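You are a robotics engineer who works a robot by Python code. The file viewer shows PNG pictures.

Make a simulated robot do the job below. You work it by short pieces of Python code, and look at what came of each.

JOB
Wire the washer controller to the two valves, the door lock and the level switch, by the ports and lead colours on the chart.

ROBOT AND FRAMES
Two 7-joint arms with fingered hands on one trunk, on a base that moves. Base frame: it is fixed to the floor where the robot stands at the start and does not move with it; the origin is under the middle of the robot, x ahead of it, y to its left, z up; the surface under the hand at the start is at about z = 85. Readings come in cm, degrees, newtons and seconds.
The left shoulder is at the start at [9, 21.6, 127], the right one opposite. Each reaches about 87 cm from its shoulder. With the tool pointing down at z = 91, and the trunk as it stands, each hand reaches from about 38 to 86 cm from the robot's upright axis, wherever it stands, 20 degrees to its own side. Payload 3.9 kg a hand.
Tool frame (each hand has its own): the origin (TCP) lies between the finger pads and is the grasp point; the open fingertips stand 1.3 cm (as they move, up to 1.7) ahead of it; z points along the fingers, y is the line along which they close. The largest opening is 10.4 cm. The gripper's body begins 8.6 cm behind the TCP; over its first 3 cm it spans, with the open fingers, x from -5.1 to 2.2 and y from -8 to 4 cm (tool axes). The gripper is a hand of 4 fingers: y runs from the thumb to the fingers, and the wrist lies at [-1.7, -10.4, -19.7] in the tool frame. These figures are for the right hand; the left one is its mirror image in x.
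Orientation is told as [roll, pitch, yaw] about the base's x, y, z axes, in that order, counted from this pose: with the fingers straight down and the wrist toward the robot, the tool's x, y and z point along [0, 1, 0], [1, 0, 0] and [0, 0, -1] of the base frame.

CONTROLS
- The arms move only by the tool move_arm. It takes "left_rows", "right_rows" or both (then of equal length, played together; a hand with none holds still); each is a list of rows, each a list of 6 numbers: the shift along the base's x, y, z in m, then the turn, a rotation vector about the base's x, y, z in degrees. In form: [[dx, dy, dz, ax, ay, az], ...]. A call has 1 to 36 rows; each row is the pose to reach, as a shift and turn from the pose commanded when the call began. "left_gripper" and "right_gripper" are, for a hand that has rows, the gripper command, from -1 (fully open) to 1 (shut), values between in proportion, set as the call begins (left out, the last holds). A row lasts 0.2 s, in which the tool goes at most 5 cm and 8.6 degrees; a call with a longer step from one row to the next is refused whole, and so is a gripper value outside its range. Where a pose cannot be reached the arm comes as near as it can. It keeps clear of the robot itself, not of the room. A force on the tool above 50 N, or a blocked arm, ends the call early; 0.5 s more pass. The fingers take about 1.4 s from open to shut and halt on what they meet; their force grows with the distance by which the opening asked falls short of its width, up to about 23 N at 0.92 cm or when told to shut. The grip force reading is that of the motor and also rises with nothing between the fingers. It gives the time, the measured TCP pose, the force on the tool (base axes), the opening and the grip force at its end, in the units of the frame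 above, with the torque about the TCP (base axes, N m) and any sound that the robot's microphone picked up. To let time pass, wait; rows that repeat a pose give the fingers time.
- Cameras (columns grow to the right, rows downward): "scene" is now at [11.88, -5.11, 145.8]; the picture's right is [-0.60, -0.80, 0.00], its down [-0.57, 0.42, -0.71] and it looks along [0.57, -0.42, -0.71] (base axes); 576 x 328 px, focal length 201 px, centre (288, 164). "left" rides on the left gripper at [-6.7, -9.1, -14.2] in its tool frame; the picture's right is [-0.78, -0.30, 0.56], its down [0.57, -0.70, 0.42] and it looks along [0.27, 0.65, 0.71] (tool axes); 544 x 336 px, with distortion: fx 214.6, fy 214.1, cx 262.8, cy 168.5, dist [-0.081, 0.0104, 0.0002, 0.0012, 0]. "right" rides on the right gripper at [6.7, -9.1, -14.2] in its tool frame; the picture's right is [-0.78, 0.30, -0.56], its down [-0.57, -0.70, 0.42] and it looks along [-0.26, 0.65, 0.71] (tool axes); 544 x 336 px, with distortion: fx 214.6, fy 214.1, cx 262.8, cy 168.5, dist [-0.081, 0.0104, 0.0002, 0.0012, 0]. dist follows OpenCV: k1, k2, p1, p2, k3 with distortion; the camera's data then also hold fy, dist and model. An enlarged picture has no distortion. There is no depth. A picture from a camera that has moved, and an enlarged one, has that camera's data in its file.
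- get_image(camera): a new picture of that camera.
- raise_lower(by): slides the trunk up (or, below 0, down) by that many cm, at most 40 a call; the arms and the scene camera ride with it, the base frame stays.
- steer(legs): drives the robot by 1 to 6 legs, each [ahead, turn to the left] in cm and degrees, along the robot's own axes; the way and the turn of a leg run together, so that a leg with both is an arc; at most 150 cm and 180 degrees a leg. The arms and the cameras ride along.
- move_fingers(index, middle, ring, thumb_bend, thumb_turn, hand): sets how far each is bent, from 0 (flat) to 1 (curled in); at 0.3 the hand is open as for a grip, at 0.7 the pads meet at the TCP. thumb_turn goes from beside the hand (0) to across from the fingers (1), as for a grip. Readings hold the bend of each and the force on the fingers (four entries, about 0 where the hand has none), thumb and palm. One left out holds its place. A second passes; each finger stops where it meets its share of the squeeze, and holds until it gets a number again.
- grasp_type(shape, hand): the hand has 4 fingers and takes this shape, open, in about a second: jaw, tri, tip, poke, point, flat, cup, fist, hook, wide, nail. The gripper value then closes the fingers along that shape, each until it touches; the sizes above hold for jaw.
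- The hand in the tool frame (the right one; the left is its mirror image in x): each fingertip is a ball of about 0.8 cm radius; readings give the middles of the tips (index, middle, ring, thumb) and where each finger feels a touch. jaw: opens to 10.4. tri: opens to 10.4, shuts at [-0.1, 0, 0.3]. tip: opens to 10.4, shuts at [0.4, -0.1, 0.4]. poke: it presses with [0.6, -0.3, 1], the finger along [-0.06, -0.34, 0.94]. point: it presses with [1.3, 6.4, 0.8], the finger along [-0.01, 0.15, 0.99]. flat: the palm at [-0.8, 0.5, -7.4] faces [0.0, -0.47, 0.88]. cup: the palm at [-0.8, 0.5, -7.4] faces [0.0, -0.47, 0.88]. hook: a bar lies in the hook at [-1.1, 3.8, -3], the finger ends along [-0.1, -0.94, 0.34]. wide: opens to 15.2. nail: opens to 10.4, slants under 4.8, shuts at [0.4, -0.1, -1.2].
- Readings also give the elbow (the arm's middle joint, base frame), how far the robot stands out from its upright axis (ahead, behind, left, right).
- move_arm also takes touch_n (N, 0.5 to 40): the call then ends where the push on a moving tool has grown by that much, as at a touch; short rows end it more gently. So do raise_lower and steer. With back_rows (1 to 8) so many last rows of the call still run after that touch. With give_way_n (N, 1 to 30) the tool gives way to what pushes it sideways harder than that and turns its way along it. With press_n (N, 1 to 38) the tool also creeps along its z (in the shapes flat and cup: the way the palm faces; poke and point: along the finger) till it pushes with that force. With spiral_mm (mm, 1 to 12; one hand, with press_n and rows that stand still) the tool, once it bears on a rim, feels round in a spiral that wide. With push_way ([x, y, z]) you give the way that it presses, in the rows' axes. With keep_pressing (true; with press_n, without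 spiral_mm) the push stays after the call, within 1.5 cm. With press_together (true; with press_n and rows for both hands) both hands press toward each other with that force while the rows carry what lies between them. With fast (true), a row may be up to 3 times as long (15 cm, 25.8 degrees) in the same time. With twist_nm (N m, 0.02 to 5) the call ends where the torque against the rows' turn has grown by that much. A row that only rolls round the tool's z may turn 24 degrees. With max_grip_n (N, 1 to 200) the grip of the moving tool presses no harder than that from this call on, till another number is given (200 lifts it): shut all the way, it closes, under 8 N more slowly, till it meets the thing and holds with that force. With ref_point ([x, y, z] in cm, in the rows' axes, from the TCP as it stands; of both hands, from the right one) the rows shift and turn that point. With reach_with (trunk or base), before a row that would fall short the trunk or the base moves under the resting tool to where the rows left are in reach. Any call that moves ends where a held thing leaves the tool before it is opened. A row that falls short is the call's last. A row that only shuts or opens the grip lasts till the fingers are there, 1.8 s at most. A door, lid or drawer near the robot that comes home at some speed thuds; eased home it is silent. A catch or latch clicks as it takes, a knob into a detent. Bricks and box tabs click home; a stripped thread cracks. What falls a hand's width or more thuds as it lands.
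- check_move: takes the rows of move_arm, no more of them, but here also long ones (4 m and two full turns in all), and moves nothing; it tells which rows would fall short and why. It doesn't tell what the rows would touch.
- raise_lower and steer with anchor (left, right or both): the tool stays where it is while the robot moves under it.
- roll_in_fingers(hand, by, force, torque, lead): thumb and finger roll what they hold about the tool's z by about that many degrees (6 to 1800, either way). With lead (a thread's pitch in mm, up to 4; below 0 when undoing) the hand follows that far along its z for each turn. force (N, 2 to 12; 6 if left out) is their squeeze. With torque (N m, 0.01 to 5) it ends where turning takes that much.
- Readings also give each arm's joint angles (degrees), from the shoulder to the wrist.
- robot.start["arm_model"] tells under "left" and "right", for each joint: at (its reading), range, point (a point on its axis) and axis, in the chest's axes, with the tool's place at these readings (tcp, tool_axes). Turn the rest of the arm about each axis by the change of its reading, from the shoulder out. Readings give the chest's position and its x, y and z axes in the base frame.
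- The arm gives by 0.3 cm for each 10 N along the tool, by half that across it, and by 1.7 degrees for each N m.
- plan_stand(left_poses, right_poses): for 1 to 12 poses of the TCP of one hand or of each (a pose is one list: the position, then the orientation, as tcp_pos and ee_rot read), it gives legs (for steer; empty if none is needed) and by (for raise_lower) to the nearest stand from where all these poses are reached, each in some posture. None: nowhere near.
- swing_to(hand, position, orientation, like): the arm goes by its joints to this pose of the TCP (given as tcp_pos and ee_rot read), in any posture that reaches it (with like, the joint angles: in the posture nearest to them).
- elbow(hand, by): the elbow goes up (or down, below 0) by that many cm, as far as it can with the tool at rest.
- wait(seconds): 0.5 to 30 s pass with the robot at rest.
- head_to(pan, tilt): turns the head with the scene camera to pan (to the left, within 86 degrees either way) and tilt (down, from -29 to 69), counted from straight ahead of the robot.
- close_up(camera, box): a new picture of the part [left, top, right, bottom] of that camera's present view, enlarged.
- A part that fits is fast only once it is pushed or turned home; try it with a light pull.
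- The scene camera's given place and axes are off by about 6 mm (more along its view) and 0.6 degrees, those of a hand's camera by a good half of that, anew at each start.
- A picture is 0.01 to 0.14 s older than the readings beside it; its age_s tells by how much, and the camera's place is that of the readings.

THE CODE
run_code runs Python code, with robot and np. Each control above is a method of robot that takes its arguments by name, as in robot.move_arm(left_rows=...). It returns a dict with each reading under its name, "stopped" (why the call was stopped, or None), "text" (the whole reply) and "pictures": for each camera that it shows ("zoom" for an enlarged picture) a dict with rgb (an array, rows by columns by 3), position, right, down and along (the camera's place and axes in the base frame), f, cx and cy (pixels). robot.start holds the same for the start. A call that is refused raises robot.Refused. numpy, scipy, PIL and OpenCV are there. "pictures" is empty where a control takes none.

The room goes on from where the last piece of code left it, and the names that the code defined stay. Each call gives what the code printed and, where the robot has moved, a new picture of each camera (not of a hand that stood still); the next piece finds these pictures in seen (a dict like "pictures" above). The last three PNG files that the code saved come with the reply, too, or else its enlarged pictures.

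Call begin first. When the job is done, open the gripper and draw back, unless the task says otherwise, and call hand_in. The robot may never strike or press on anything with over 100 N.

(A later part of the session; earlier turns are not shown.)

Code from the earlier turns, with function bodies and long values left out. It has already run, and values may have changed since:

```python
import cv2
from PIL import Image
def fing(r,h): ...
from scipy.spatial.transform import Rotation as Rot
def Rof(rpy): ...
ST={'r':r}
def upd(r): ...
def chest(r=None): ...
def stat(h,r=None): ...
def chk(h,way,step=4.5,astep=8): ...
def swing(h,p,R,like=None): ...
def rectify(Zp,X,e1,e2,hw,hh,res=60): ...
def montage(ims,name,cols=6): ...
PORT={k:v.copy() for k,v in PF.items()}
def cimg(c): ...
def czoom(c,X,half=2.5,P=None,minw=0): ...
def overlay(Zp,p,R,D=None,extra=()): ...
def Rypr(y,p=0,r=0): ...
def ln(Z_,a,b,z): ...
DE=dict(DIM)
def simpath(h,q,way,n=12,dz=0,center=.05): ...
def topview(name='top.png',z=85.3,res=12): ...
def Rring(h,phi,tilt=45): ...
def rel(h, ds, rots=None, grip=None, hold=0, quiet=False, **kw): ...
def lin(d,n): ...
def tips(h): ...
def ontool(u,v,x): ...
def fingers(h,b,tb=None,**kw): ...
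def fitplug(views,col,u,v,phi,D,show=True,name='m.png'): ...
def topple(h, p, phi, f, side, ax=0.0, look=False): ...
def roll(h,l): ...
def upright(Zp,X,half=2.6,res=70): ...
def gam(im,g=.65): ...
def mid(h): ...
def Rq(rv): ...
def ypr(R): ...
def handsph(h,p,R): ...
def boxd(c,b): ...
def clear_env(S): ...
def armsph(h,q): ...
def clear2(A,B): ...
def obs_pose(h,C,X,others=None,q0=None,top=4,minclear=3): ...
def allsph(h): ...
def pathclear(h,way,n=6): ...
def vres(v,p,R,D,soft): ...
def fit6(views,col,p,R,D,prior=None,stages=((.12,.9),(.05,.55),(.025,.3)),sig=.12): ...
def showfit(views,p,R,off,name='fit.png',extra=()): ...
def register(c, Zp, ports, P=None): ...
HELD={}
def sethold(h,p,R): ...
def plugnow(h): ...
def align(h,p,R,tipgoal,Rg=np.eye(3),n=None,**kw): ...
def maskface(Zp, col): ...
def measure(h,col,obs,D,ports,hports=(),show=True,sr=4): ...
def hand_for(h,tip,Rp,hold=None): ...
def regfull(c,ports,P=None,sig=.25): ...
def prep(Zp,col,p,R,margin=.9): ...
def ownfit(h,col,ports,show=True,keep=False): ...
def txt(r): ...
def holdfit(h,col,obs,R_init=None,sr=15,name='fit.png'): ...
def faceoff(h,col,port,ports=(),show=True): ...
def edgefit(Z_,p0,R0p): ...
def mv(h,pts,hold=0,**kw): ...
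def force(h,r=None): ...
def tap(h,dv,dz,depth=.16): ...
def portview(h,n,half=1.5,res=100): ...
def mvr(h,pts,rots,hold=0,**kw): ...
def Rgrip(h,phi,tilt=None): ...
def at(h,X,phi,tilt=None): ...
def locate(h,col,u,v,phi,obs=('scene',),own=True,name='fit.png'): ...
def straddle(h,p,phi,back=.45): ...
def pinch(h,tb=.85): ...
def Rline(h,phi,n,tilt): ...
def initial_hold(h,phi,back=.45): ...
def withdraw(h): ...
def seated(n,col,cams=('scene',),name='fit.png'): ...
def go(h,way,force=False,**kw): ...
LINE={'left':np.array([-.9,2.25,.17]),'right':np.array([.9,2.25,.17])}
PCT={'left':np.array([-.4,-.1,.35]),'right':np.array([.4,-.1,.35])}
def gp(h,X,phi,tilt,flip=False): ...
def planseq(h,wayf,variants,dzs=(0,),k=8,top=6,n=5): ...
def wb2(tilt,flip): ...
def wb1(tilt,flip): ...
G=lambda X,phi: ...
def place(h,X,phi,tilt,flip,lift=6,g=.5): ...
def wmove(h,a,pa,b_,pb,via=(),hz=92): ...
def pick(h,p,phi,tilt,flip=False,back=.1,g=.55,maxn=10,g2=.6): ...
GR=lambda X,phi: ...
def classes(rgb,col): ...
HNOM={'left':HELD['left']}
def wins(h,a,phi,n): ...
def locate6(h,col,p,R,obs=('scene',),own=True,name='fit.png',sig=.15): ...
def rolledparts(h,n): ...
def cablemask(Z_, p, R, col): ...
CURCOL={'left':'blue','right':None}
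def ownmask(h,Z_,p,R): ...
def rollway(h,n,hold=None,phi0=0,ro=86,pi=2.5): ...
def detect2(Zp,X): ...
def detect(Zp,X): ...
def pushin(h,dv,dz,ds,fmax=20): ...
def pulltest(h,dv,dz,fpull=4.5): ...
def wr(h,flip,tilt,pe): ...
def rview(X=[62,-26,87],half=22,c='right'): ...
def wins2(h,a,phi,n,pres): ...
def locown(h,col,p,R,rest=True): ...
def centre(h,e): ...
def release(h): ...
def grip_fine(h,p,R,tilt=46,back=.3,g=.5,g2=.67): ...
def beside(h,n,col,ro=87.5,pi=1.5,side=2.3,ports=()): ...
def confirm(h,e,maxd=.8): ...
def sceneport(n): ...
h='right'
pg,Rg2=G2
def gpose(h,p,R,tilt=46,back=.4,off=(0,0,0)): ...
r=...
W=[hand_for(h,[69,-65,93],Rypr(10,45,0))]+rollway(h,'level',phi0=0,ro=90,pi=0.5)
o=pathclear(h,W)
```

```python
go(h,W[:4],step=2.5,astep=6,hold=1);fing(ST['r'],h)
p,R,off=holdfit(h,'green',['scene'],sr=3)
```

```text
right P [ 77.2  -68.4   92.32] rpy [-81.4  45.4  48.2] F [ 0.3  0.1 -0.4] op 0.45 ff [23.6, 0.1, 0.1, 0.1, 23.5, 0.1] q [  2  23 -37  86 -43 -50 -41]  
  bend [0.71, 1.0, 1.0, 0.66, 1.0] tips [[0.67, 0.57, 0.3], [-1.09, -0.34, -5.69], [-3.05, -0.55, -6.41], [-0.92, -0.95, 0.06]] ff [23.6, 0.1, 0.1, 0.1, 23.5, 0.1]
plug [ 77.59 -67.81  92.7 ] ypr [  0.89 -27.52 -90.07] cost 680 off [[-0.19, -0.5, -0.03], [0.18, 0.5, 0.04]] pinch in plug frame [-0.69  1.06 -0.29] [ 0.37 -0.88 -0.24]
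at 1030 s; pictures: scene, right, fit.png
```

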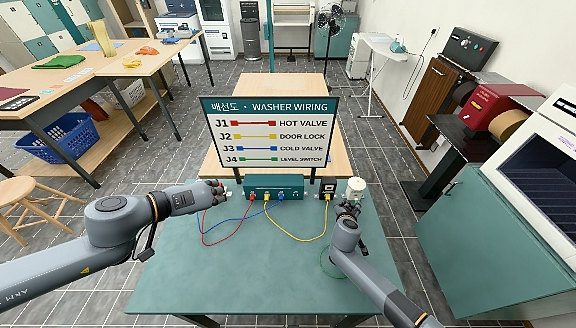

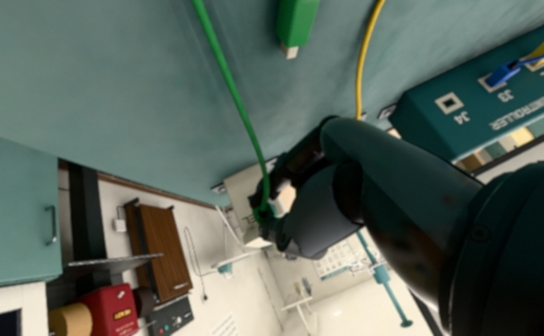

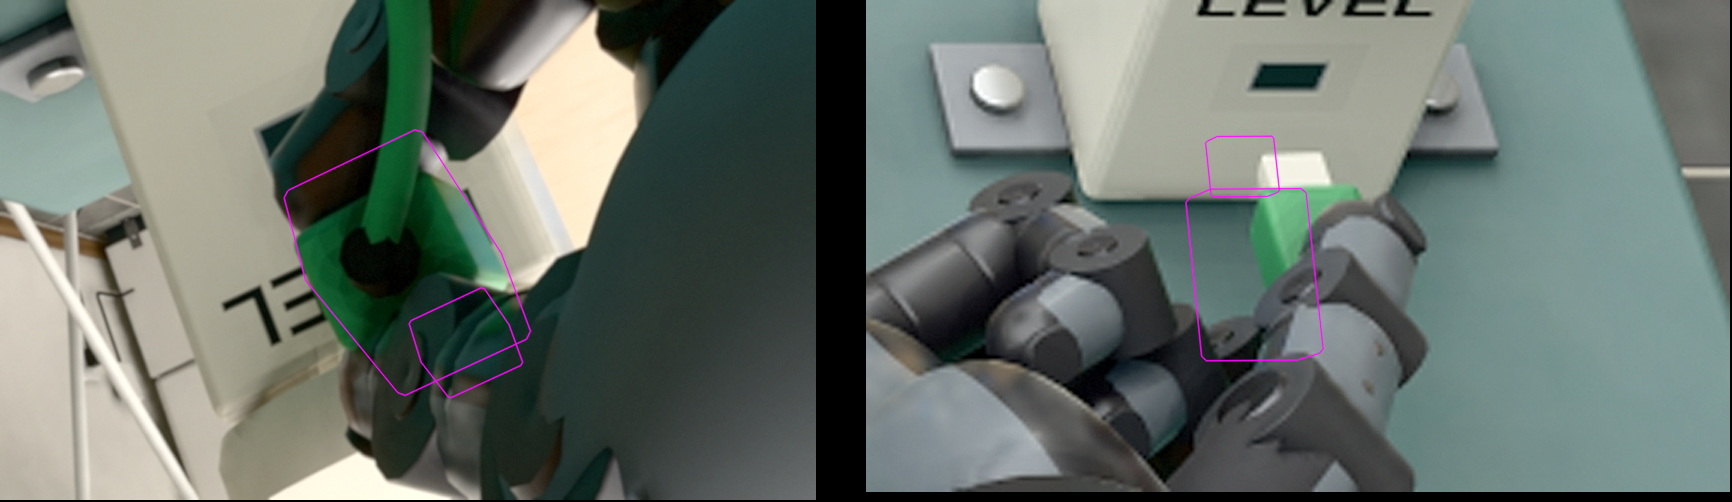

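```python
U_,_,Vt=np.linalg.svd(np.array([[-0.57,0.7,-0.43],[0.47,0.71,0.52],[0.67,0.1,-0.74]]));HELD[h]=(np.array([-0.43,0.24,0.28]),U_@Vt)
CURCOL['right']=None
for i in range(3):
    r=upd(robot.wait(seconds=2));fing(r,h)
p,R,e=ownfit(h,'green',[],show=False)
vs=[czoom(h,p,2.6),czoom('scene',p+R[:,0]*.8,2.6,minw=36)]
montage([gam(overlay(Z_,p,R),.55) for Z_ in vs],'fit.png',2)
```

```text
bend [0.71, 1.0, 1.0, 0.66, 1.0] tips [[0.67, 0.57, 0.3], [-1.09, -0.34, -5.69], [-3.05, -0.55, -6.41], [-0.77, -1.08, 0.14]] ff [24.6, 0.1, 0.0, 0.1, 24.4, 0.0]
  bend [0.71, 1.0, 1.0, 0.66, 1.0] tips [[0.67, 0.57, 0.3], [-1.09, -0.34, -5.69], [-3.05, -0.55, -6.41], [-0.82, -1.08, 0.08]] ff [25.9, 0.0, 0.1, 0.1, 25.8, 0.0]
  bend [0.71, 1.0, 1.0, 0.66, 1.0] tips [[0.67, 0.57, 0.3], [-1.09, -0.34, -5.69], [-3.05, -0.55, -6.41], [-0.82, -1.08, 0.08]] ff [25.9, 0.0, 0.0, 0.1, 25.8, 0.0]
  moved in hand [ 0.01 -0.13  0.17] [-1.26  0.18  0.22] edge 2.69
  tip-port [ 79.95 -68.44  92.54] ypr [  0.05   0.72 -91.04]
at 1036 s; pictures: scene, fit.png
```

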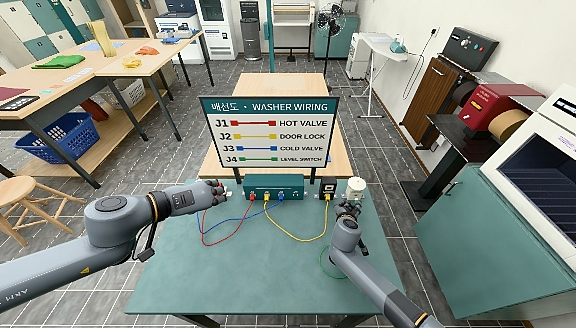

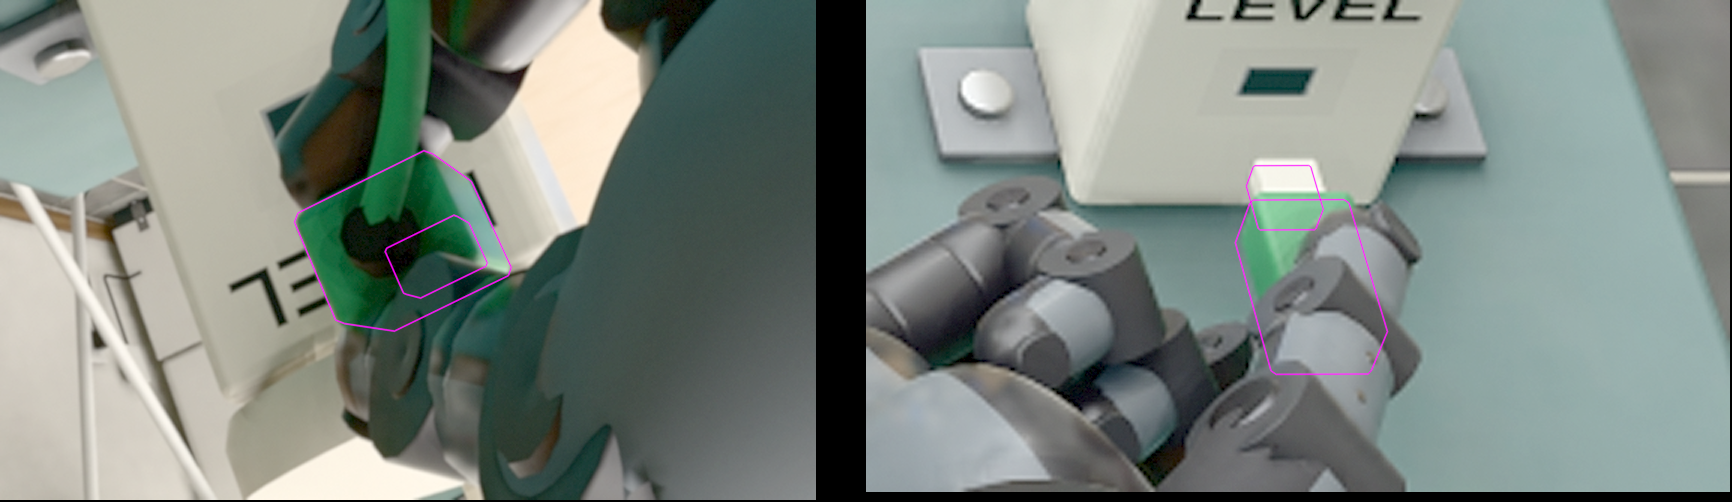

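```python
sethold(h,p,R)
p,R,e=beside(h,'level','green',ro=90,pi=0.5,side=2.1)
vs=[czoom(h,p,2.6),czoom('scene',p+R[:,0]*1.5,2.8,minw=36)]
montage([gam(overlay(Z_,p,R),.55) for Z_ in vs],'v.png',2)
```

```text
right P [ 80.69 -68.2   89.23] rpy [-80.7  44.8  48.7] F [-0.   0.  -0.3] op 0.44 ff [26.6, 0.0, 0.1, 0.0, 26.5, 0.0] q [  8  20 -37  73 -45 -44 -35]  
   detect2 [ 0.   -0.16 -0.23] 0.62 full [ 0.   -0.09 -0.23] 0.46
  reg right [0. 0. 0.] []
  moved in hand [-0.   -0.31  0.26] [-2.73  0.37  0.43] edge 1.92
  tip-port [-0.87  1.73  0.57] ypr [  0.42   1.02 -93.04]
at 1040 s; pictures: scene, right, fit.png, v.png
```

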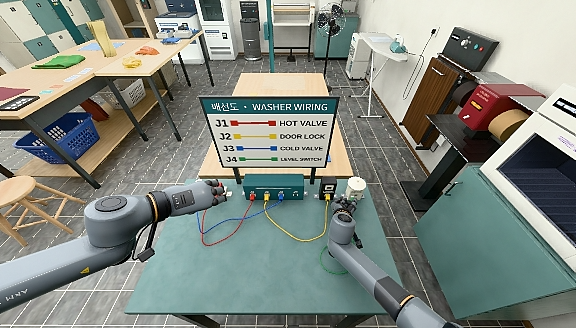

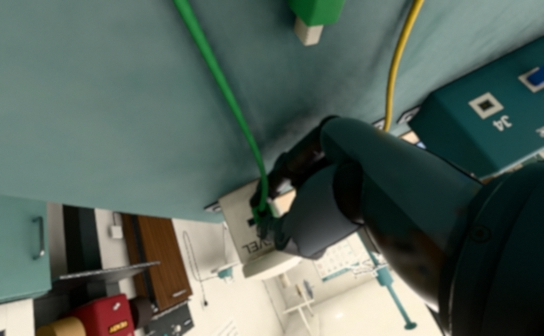

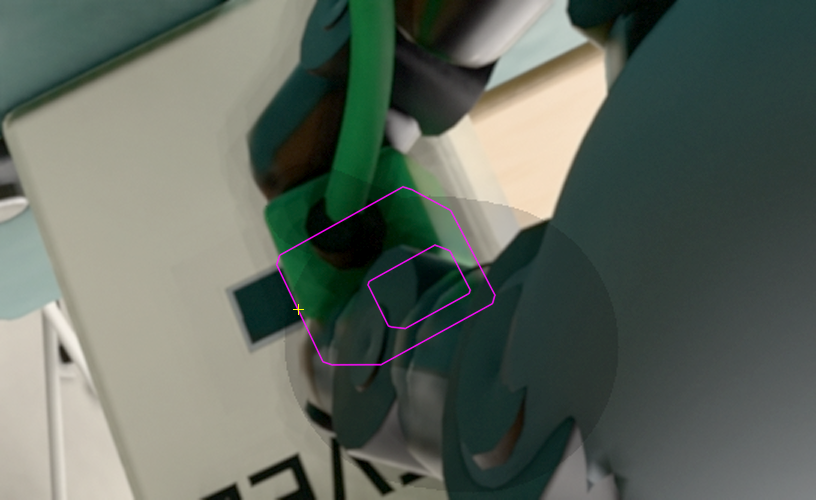

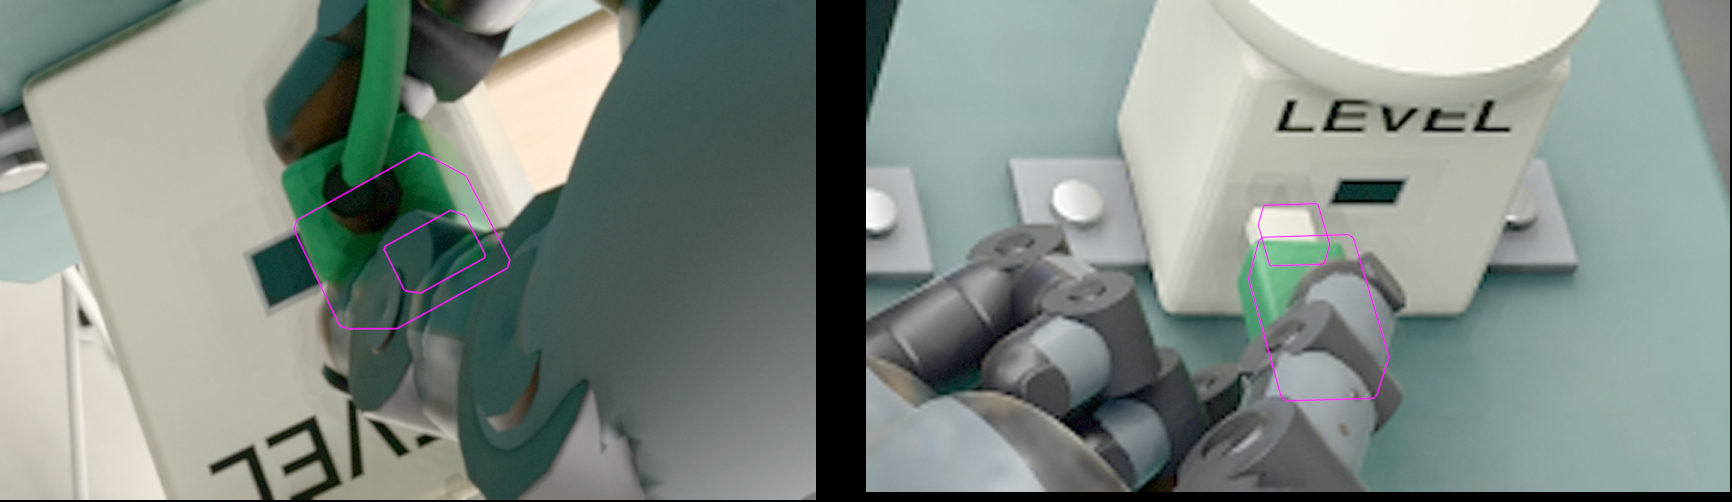

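```python
r=rel(h,lin([.25,0,-.1],3),hold=1,quiet=True)
r=rel(h,lin([1.2,0,0],22),touch_n=2.2)
confirm(h,np.zeros(3))
def faceview(n,c='scene',name='v.png',cv=0.,half=3.,res=150):
    Zp=czoom(c,PORT[n]+[0,cv,0],half*.9,minw=30);im=gam(rectify(Zp,PORT[n]+[0,cv,0],[0,-1,0],[0,0,-1],half,1.8,res),1.0).copy()
    for a in np.arange(-3,3.1,.5):
        x=int((half+cv-a)*res);cv2.line(im,(x,0),(x,12),(255,0,0),1);cv2.putText(im,'%.1f'%a,(x-12,26),0,.4,(255,0,0),1)
    for a in np.arange(-1.5,1.6,.5):
        y=int((1.8-a)*res);cv2.line(im,(0,y),(12,y),(255,0,0),1);cv2.putText(im,'%.1f'%a,(14,y+4),0,.4,(255,0,0),1)
    Image.fromarray(im).save(name);return im
im=faceview('level',cv=1.)
p,R=plugnow(h);vs=[czoom(h,p,2.8)];montage([gam(overlay(Z_,p,R),.55) for Z_ in vs],'fit.png',1)
```

```text
right P [ 81.39 -68.3   89.24] rpy [-80.7  44.7  48.7] F [-0.7  0.4  0.2] op 0.44 ff [26.9, 0.0, 0.0, 0.0, 26.8, 0.0] q [ 10  20 -37  71 -44 -44 -35] STOP stopped in row 15 (right hand): the force on the tool changed by as much as was asked; the commanded pose now lies on the row's line, as far along as the tool got
  0.1 [-2.57 -0.35 -0.39]
zero at -0.01
at 1046 s; pictures: scene, right, v.png, fit.png
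```

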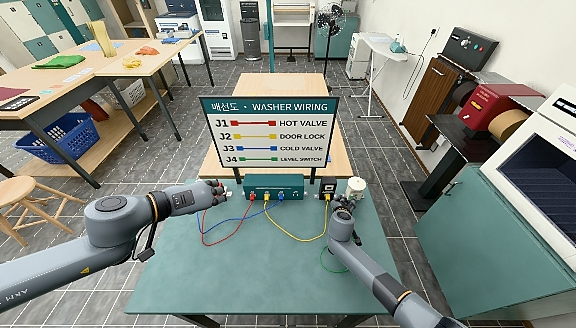

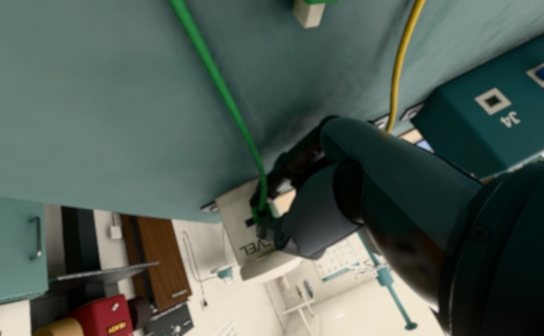

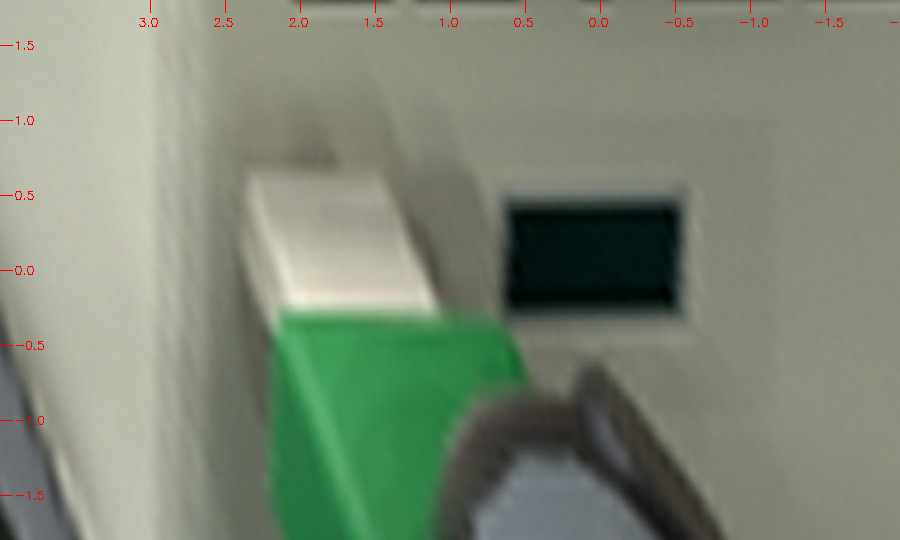

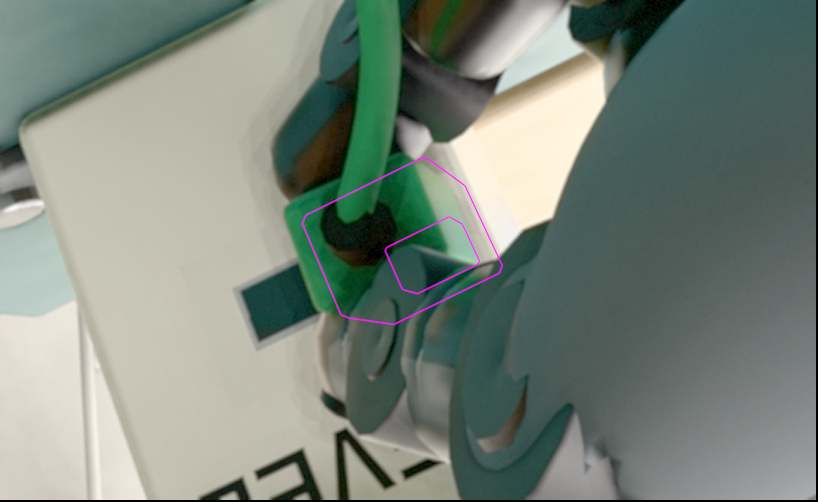

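```python
centre(h,np.array([0,1.87,0.28]));print(tap(h,0,0,.25));im=faceview('level',half=2.2)
```

```text
free [-0.02  0.17  0.25]
[-3.04  0.01  0.22]
at 1050 s; pictures: scene, right, v.png
```

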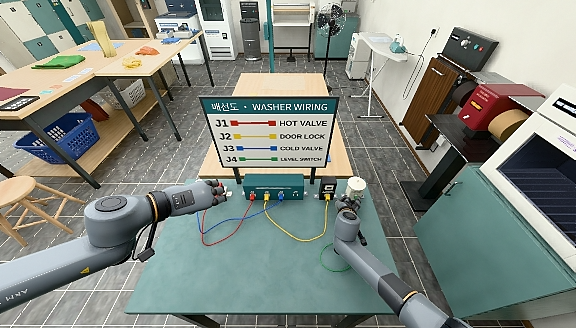

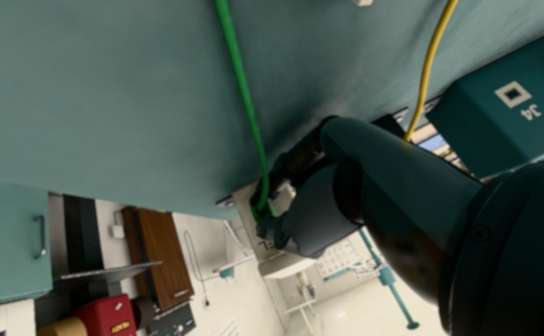

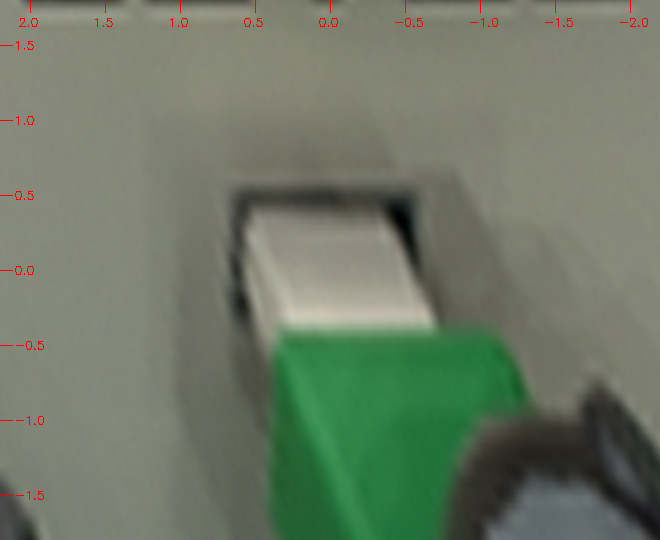

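```python
dv,dz=0,0
r=pushin(h,dv,dz,[.45,.65,.85,1.05,1.25],fmax=14.5);fing(r,h)
sceneport('level')
```

```text
d 0.45 [-5.6 -0.3  0.5] op 0.29 ff [24.6, 0.1, 0.0, 0.1, 25.6, 0.0] None
d 0.65 [-6.9 -0.   1. ] op 0.29 ff [24.6, 0.0, 0.1, 0.0, 25.7, 0.1] None
d 0.85 [-9.2 -0.1  0.8] op 0.29 ff [25.1, 0.0, 0.1, 0.1, 26.0, 0.0] None
d 1.05 [-11.    0.    0.4] op 0.29 ff [25.8, 0.1, 0.0, 0.0, 26.2, 0.1] None
d 1.25 [-9.2 -0.3 -0.2] op 0.32 ff [25.9, 0.0, 0.0, 0.1, 25.8, 0.1] snap
  bend [0.71, 1.0, 1.0, 0.66, 1.0] tips [[0.76, 0.61, 0.39], [-1.09, -0.34, -5.69], [-3.05, -0.55, -6.41], [-0.66, -1.13, 0.07]] ff [25.9, 0.0, 0.0, 0.1, 25.8, 0.1]
at 1053 s; pictures: scene, right, v.png
```

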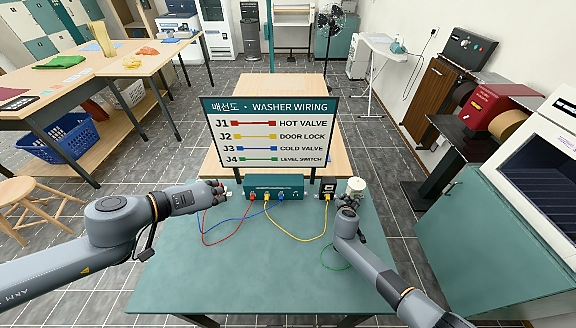

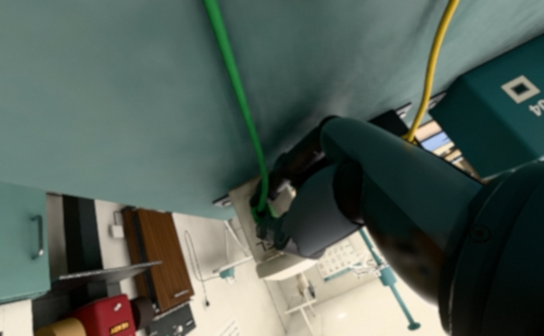

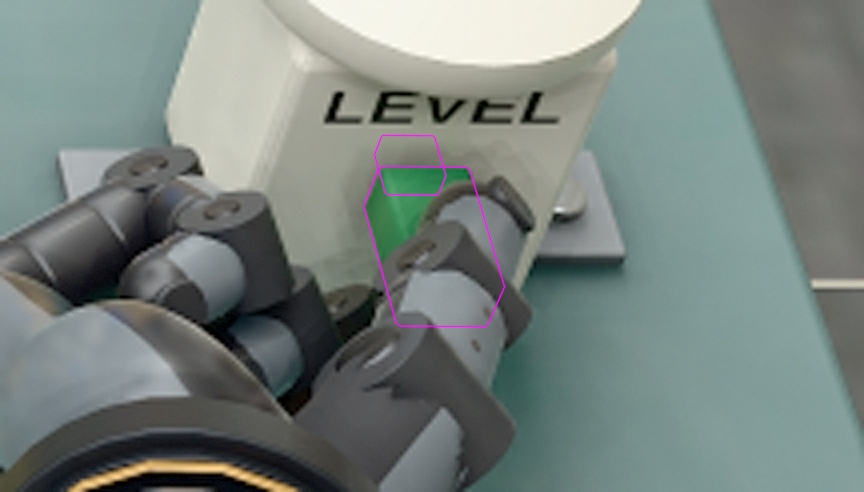

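```python
ok=pulltest(h,dv,dz)
if ok:
    r=rel(h,[[0,0,0]]*6,grip=.62);print(tips(h)[[0,3]]-PORT['level'])
    r=rel(h,lin([-1.8,2.8,.1],8),touch_n=3)
    r=rel(h,lin([-3,.6,3],4),touch_n=3);r=rel(h,lin([-2,0,5],4),hold=1)
    seated('level','green',('right','scene'),name='v.png')
```

```text
d 1.00 [-4.5 -0.3 -0.2] None
d 0.75 [0.4 0.1 0.1] None
d 0.63 [ 3.4  0.3 -0.6] None
d 0.51 [ 4.  -0.1 -0.2] None
d 0.39 [ 6.   0.2 -0.5] None
HOLDS; rest at 0.79 [ 1.27  0.35 -0.28]
right P [ 82.22 -70.13  89.  ] rpy [-80.8  44.7  48.6] F [ 0.1 -0.   0.5] op 2.1 ff [0.1, 0.0, 0.1, 0.1, 0.7, 0.1] q [ 10  21 -36  69 -44 -42 -34]  
[[-1.43  0.37 -1.95]
 [-2.85 -1.14  1.26]]
right P [ 80.41 -67.26  88.99] rpy [-80.6  44.7  48.7] F [ 0.4  0.  -0.1] op 1.95 ff [0.1, 0.0, 0.0, 0.1, 0.0, 0.0] q [  8  19 -38  72 -46 -45 -34]  
right P [ 77.5  -66.79  92.09] rpy [-80.7  44.8  48.7] F [ 0.7 -0.7  0.4] op 1.95 ff [0.0, 0.0, 0.0, 0.0, 0.0, 0.0] q [  3  21 -38  84 -44 -50 -40]  
right P [ 75.48 -66.58  97.  ] rpy [-80.5  44.6  48.9] F [ 0.5  0.  -0.6] op 1.95 ff [0.0, 0.1, 0.0, 0.0, 0.1, 0.0] q [ -1  23 -37  98 -39 -56 -48]
at 1066 s; pictures: scene, right, v.png
```

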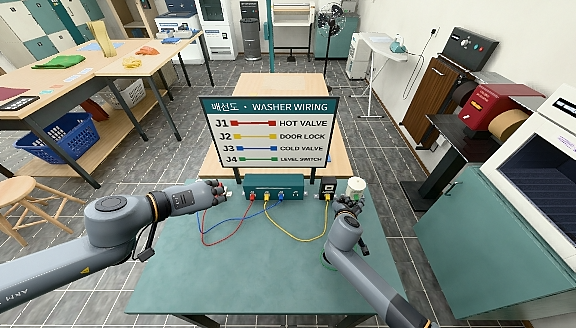

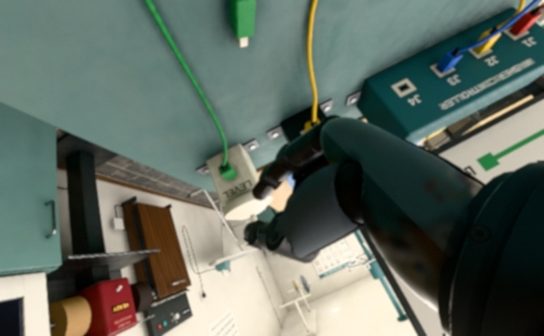

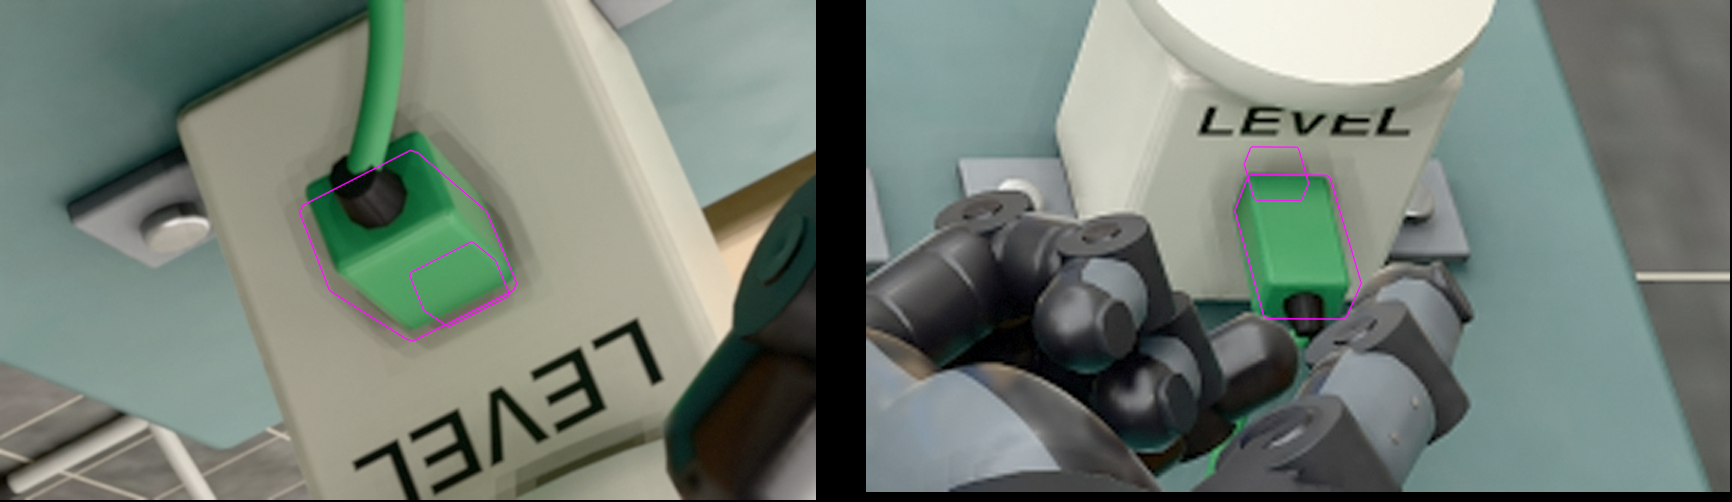

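```python
rel(h,lin([-4,-1,7],4),quiet=True)
W=[(np.array([68,-80,110.]),Rof([-30,0,70]))];pathclear(h,W);go(h,W,step=3.5,astep=7,hold=1)
topview()
best=[]
vs=[czoom(cn,[67.6,-61.7,86],3,minw=40) for cn in ('scene','right','left')]
for Z_ in vs: Z_['wu']=.5;Z_['wn']=.5
for ro in (-60,-20,20,60):
    p,R,cst,off=fit6(vs,'green',np.array([67.6,-61.7,86]),Rypr(-10,0,ro),DE,stages=((.2,1.1),(.1,.8),(.05,.55),(.025,.3)),sig=.2);best.append((cst,p,R,off));print(ro,round(cst),p,ypr(R))
cst,p,R,off=min(best,key=lambda a:a[0]);showfit(vs,p,R,off);G1=(p,R)
```

```text
err 0.0 margin 10 hand-env 12.4 arm-env 24.3 other 31.1 q_end [-12.  40.  20. 127.  69. -76. -69.]
right P [ 68.19 -80.2  109.9 ] rpy [-30.   -0.1  69.9] F [-0.2  0.1 -0.1] op 1.95 ff [0.0, 0.0, 0.1, 0.0, 0.1, 0.0] q [-10  37  20 126  67 -79 -70]  
-60 184 [ 67.76 -61.51  86.04] [-20.26  -1.14 -99.87]
-20 189 [ 67.62 -61.39  86.2 ] [-21.33  -0.76 -12.29]
20 110 [ 67.71 -61.49  86.07] [-18.99  -0.05   5.11]
60 184 [ 67.76 -61.51  86.04] [-20.26  -1.14  80.13]
at 1070 s; pictures: scene, right, top.png, fit.png
```

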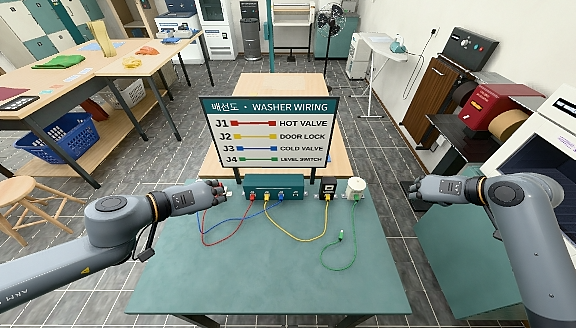

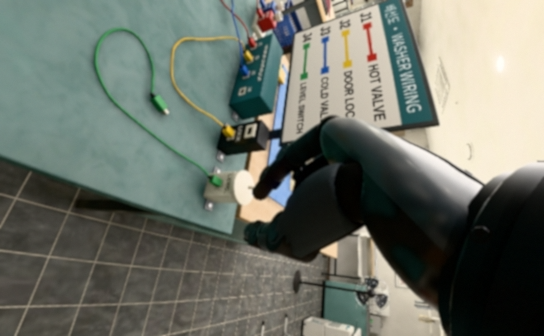

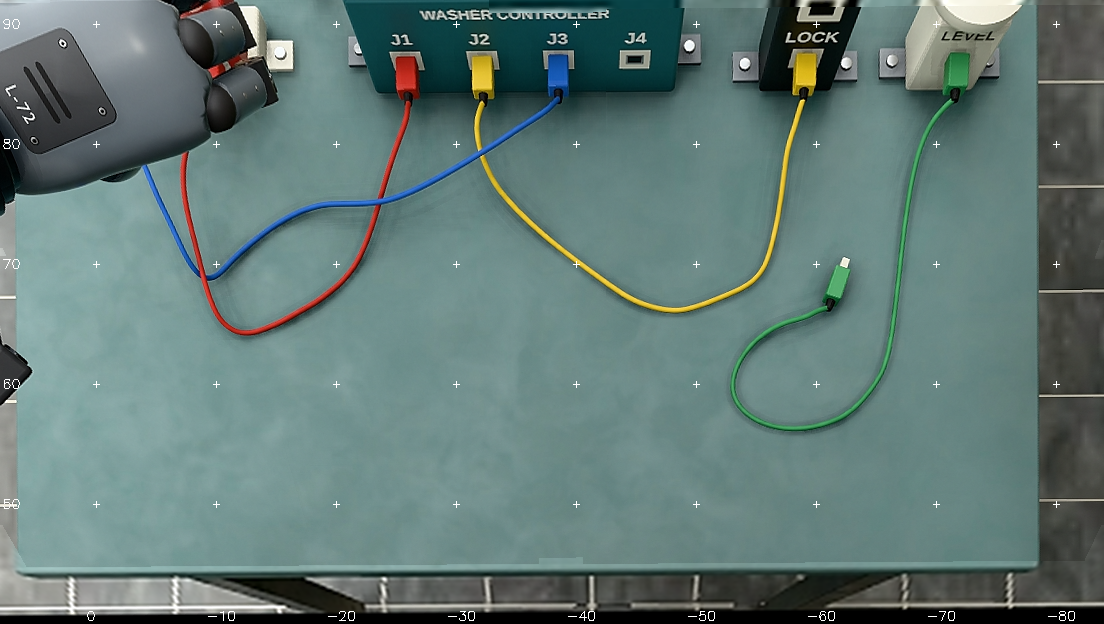

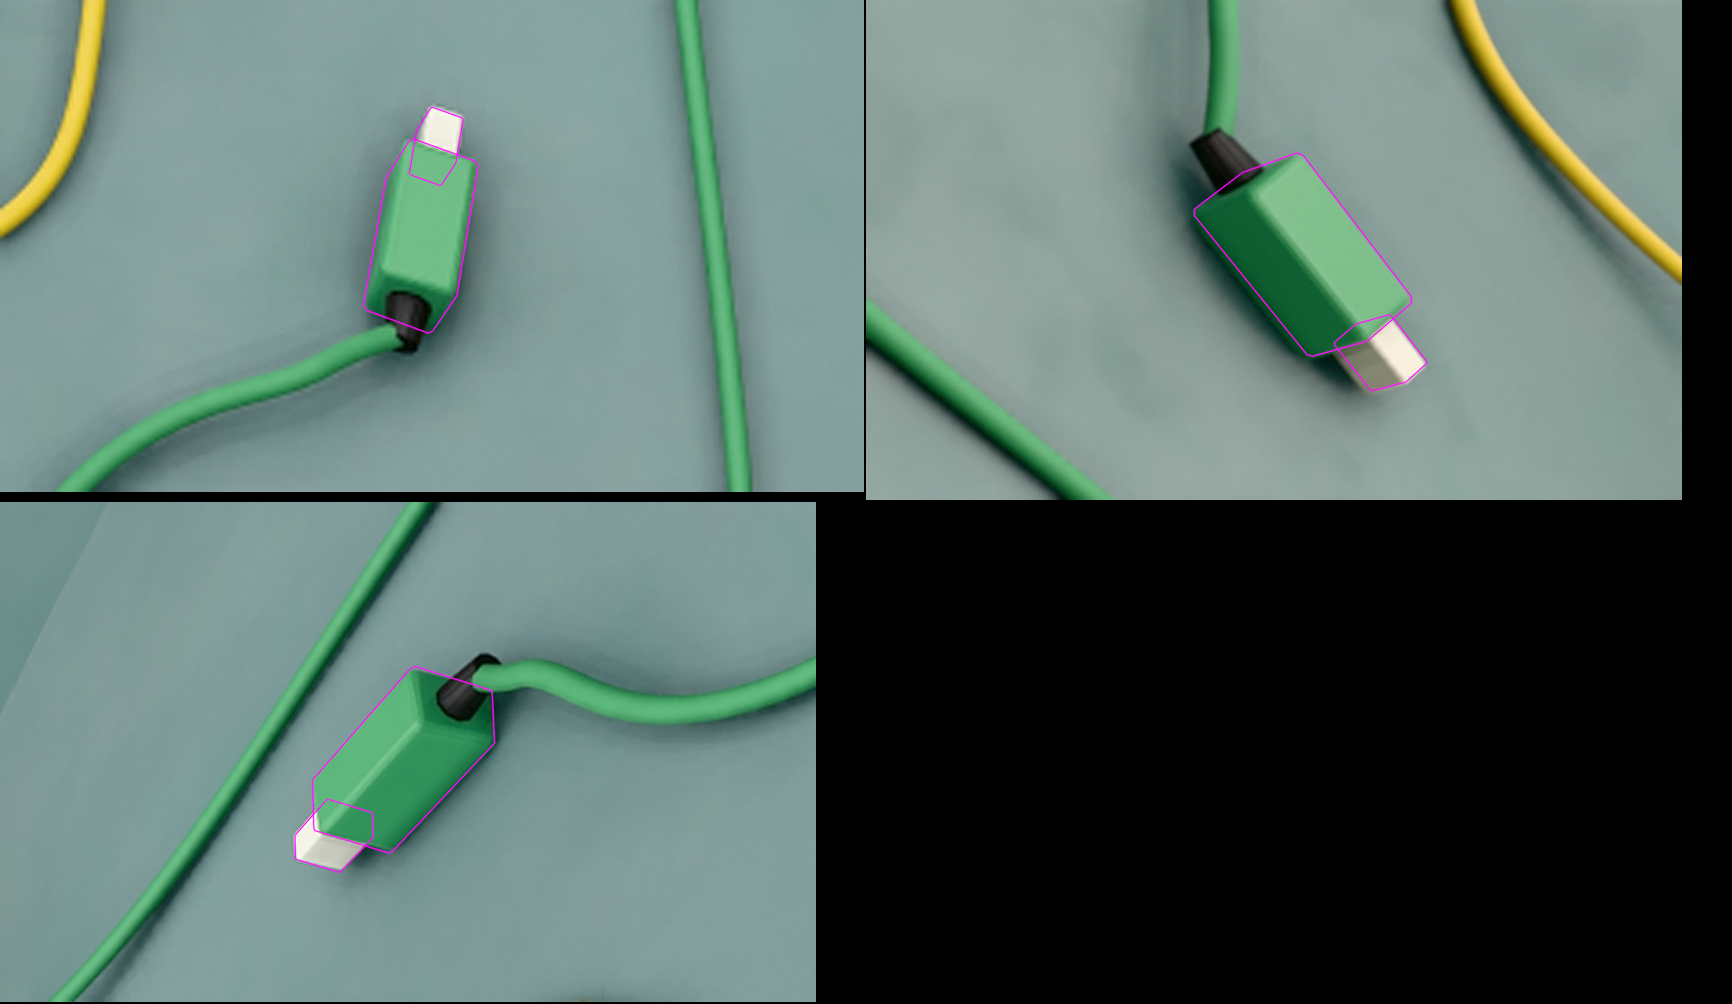

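```python
g1,phg=locate('left','green',67.7,-61.5,-19,own=False)
o=planseq('left',wins2('left',g1[:2],phg,'J4',([70,-52,94],-30,-10)),[(45,)],dzs=(3,0,-6,-12),top=10)
```

```text
plug [ 67.84 -61.57  85.9 ] -19.0 cost 80
29 (45,) -12 [ 46  27 -80 104  -7 -28  20] [  76    7 -103   69   35  -77  -25]
27 (45,) -12 [ 63  31 -94 101 -22 -27  52] [  83    6 -112   70   45  -73  -20]
23 (45,) -6 [ 33  21 -74  95  -9 -23   7] [ 62   0 -97  53  22 -73 -31]
22 (45,) -12 [ 31  20 -67 106   5 -33 -10] [ 65   6 -90  66  21 -81 -34]
22 (45,) -6 [ 54  27 -93  91 -34 -22  56] [  72    0 -111   56   37  -69  -22]
18 (45,) -6 [ 14   7 -56  99  13 -32 -41] [ 49  -5 -75  47  -2 -73 -43]
2 (45,) 0 [ 11   5 -56  89  16 -24 -49] [ 50 -21 -81  14   1 -55 -37]
at 1070 s; pictures: fit.png
```

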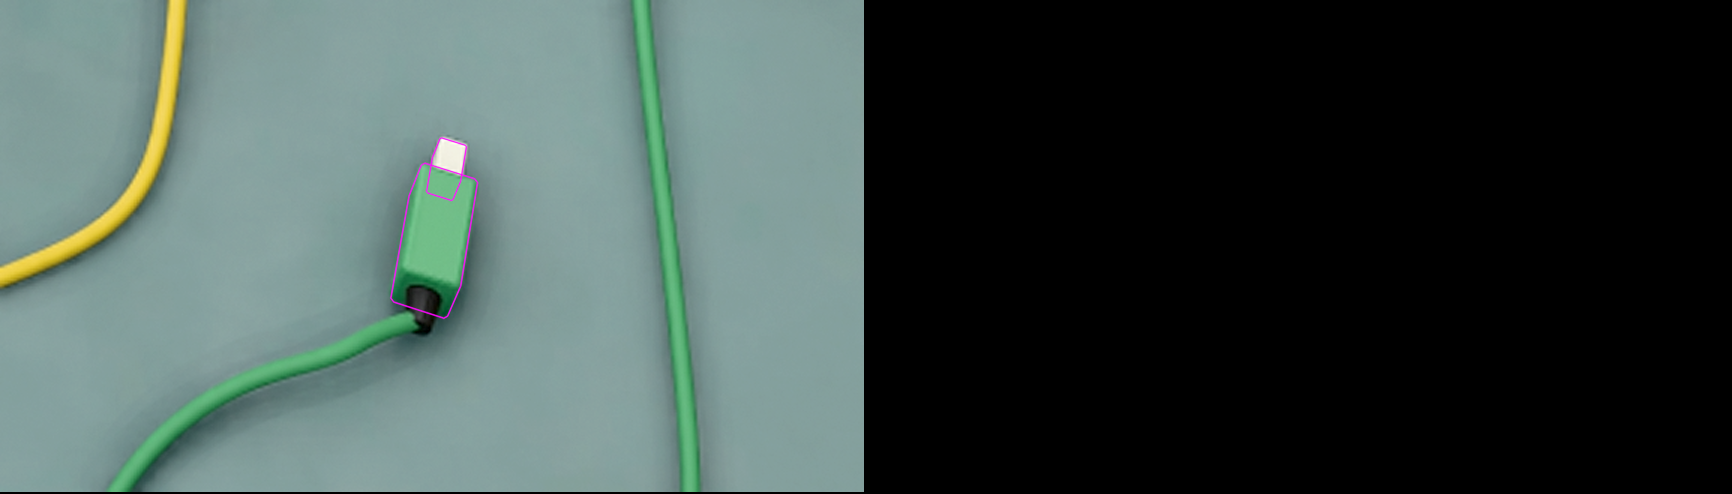

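```python
rel('right',lin([0,-3,8],3),quiet=True);rel('left',lin([0,0,5],3),quiet=True)
r=upd(robot.raise_lower(by=-12));print(chest()[0]);stat('left');stat('right')
h='left'
pp,RR=gp(h,[g1[0],g1[1],99],phg,45)
swing(h,pp,RR,like=[46,30,-80,110,-7,-30,20])
W=[gp(h,[g1[0],g1[1],91.5],phg,45)];pathclear(h,W+[gp(h,[g1[0],g1[1],86.3],phg,45)]);go(h,W,hold=1)
p,R=locown(h,'green',g1,Rypr(phg,0,3))
```

```text
[  7.06 -45.81 125.22]
left P [ 66.08 -21.93 105.75] rpy [ 41.9 -14.7 -79.7] F [ 0.1 -0.3  0.1] op 1.8 ff [0.0, 0.0, 0.1, 0.1, 0.0, 0.1] q [-34  95   5 135 -18   3  45]  
right P [ 67.96 -83.05 105.87] rpy [-30.    0.1  69.8] F [-0.2 -0.3 -0.6] op 1.95 ff [0.1, 0.0, 0.1, 0.0, 0.0, 0.0] q [ -5  43  29 126  76 -88 -66]  
left P [ 67.89 -61.48  99.43] rpy [ 42.3 -17.9 -95.7] F [0.5 0.6 0.9] op 1.8 ff [0.1, 0.0, 0.1, 0.1, 0.0, 0.0] q [ 52  30 -79 110   0 -34  18]  
err 0.0 margin 35 hand-env -0.6 arm-env 8.0 other 13.3 q_end [ 34.  21. -76.  92. -15. -20.  14.]
left P [ 67.87 -61.43  92.12] rpy [ 42.3 -17.9 -95.8] F [-0.1  1.   0.4] op 1.8 ff [0.0, 0.0, 0.1, 0.0, 0.1, 0.1] q [ 42  26 -79 101 -10 -26  17]  
plug [ 67.46 -61.27  86.05] ypr [-18.74  -2.61  -1.13] cost 132
at 1078 s; pictures: scene, right, left, fit.png
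```

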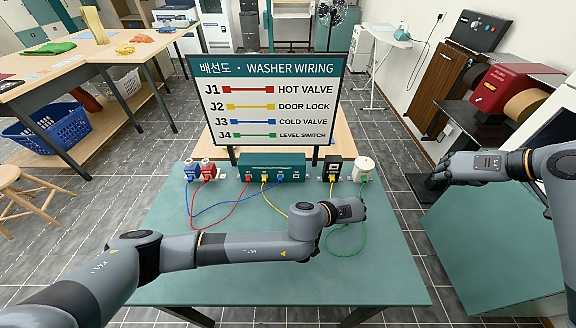

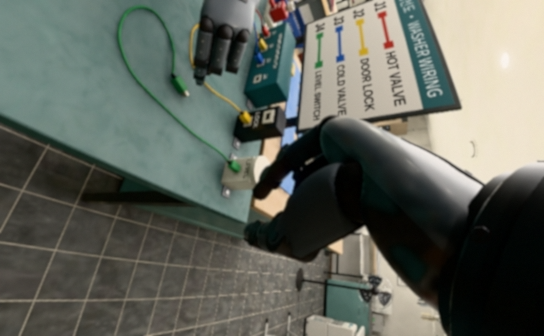

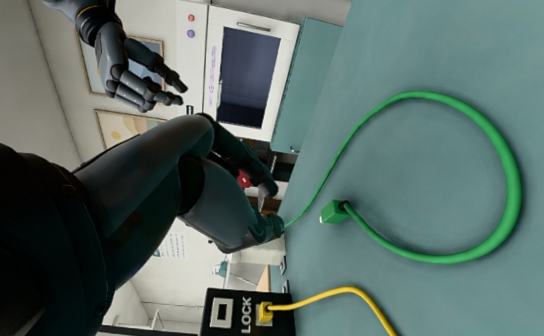

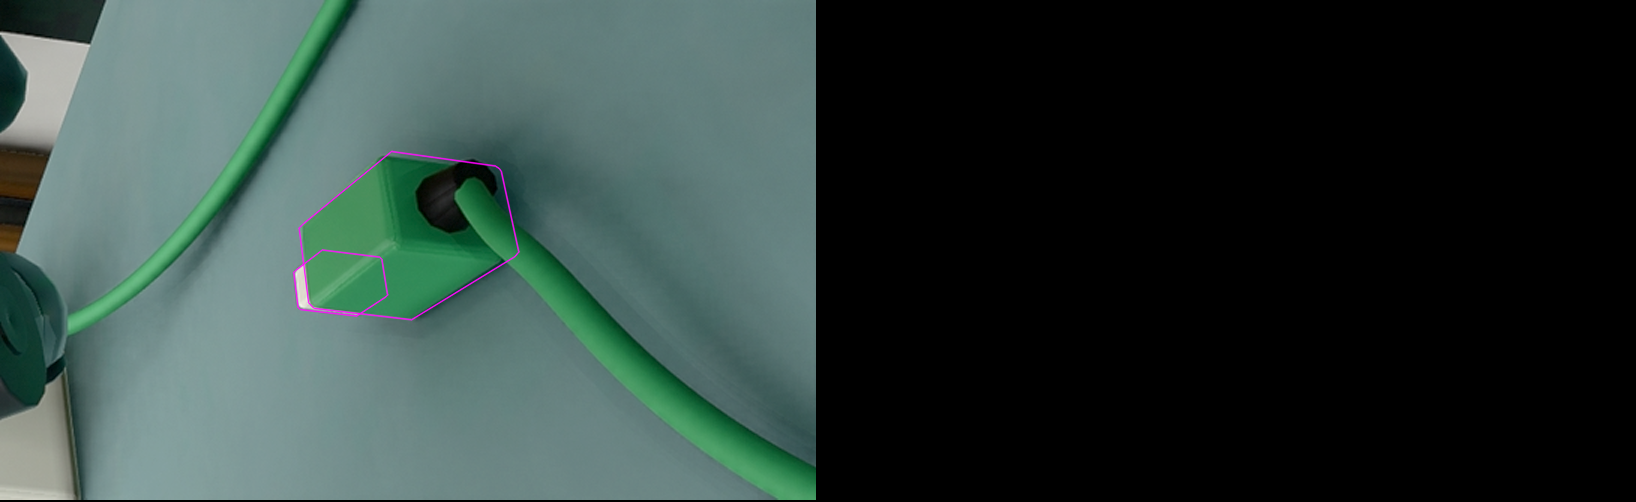

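```python
pg1=np.array([67.8,-61.52,85.92]);Rg1=Rypr(-19,0,3)
Rh=Rg1@Rline(h,0,LINE[h],45);X=pg1-Rg1[:,0]*.42
rel(h,[[0,0,0]]*3,grip=.55,quiet=True)
Xh=X+[0,0,2.8];go(h,[(Xh-Rh@PCT[h],Rh)],step=2,astep=5,hold=1,quiet=True)
d=Xh-mid(h);print('err',d)
r=rel(h,lin([d[0]*.6,d[1]*.6,-1.9+d[2]*.5],7),hold=1,touch_n=3,quiet=True)
r=rel(h,lin([0,0,-1.1],16),touch_n=1.8);print(tips(h)[[0,3]],r['left_finger forces'],r['left_touch'])
sethold(h,pg1,Rg1);CURCOL['left']='green';p,R,e=ownfit(h,'green',[])
Z_=czoom('right',pg1,3.5,minw=40);Image.fromarray(gam(overlay(Z_,pg1,Rg1),.7)).save('v.png')
```

```text
err [-0.04  0.04  0.09]
left P [ 67.43 -61.51  86.82] rpy [ 42.5 -15.4 -96.3] F [ 0.4 -0.8 -0.5] op 2.47 ff [0.1, 0.0, 0.1, 0.1, 0.6, 0.1] q [ 37  22 -79  93 -15 -23  16] STOP stopped in row 10 (left hand): the force on the tool changed by as much as was asked; the commanded pose now lies on the row's line, as far along as the tool got
[[ 66.94 -63.38  86.5 ]
 [ 67.82 -59.66  86.03]] [0.1, 0.0, 0.1, 0.1, 0.6, 0.1] [None, None, None, [-0.41, -2.41, 1.28]]
  moved in hand [-0.02  0.02 -0.1 ] [-0.93  0.86  0.3 ] edge 3.46
  tip-port [ 69.85 -62.2   85.8 ] ypr [-18.7    0.51   1.84]
at 1084 s; pictures: scene, left, fit.png, v.png
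```

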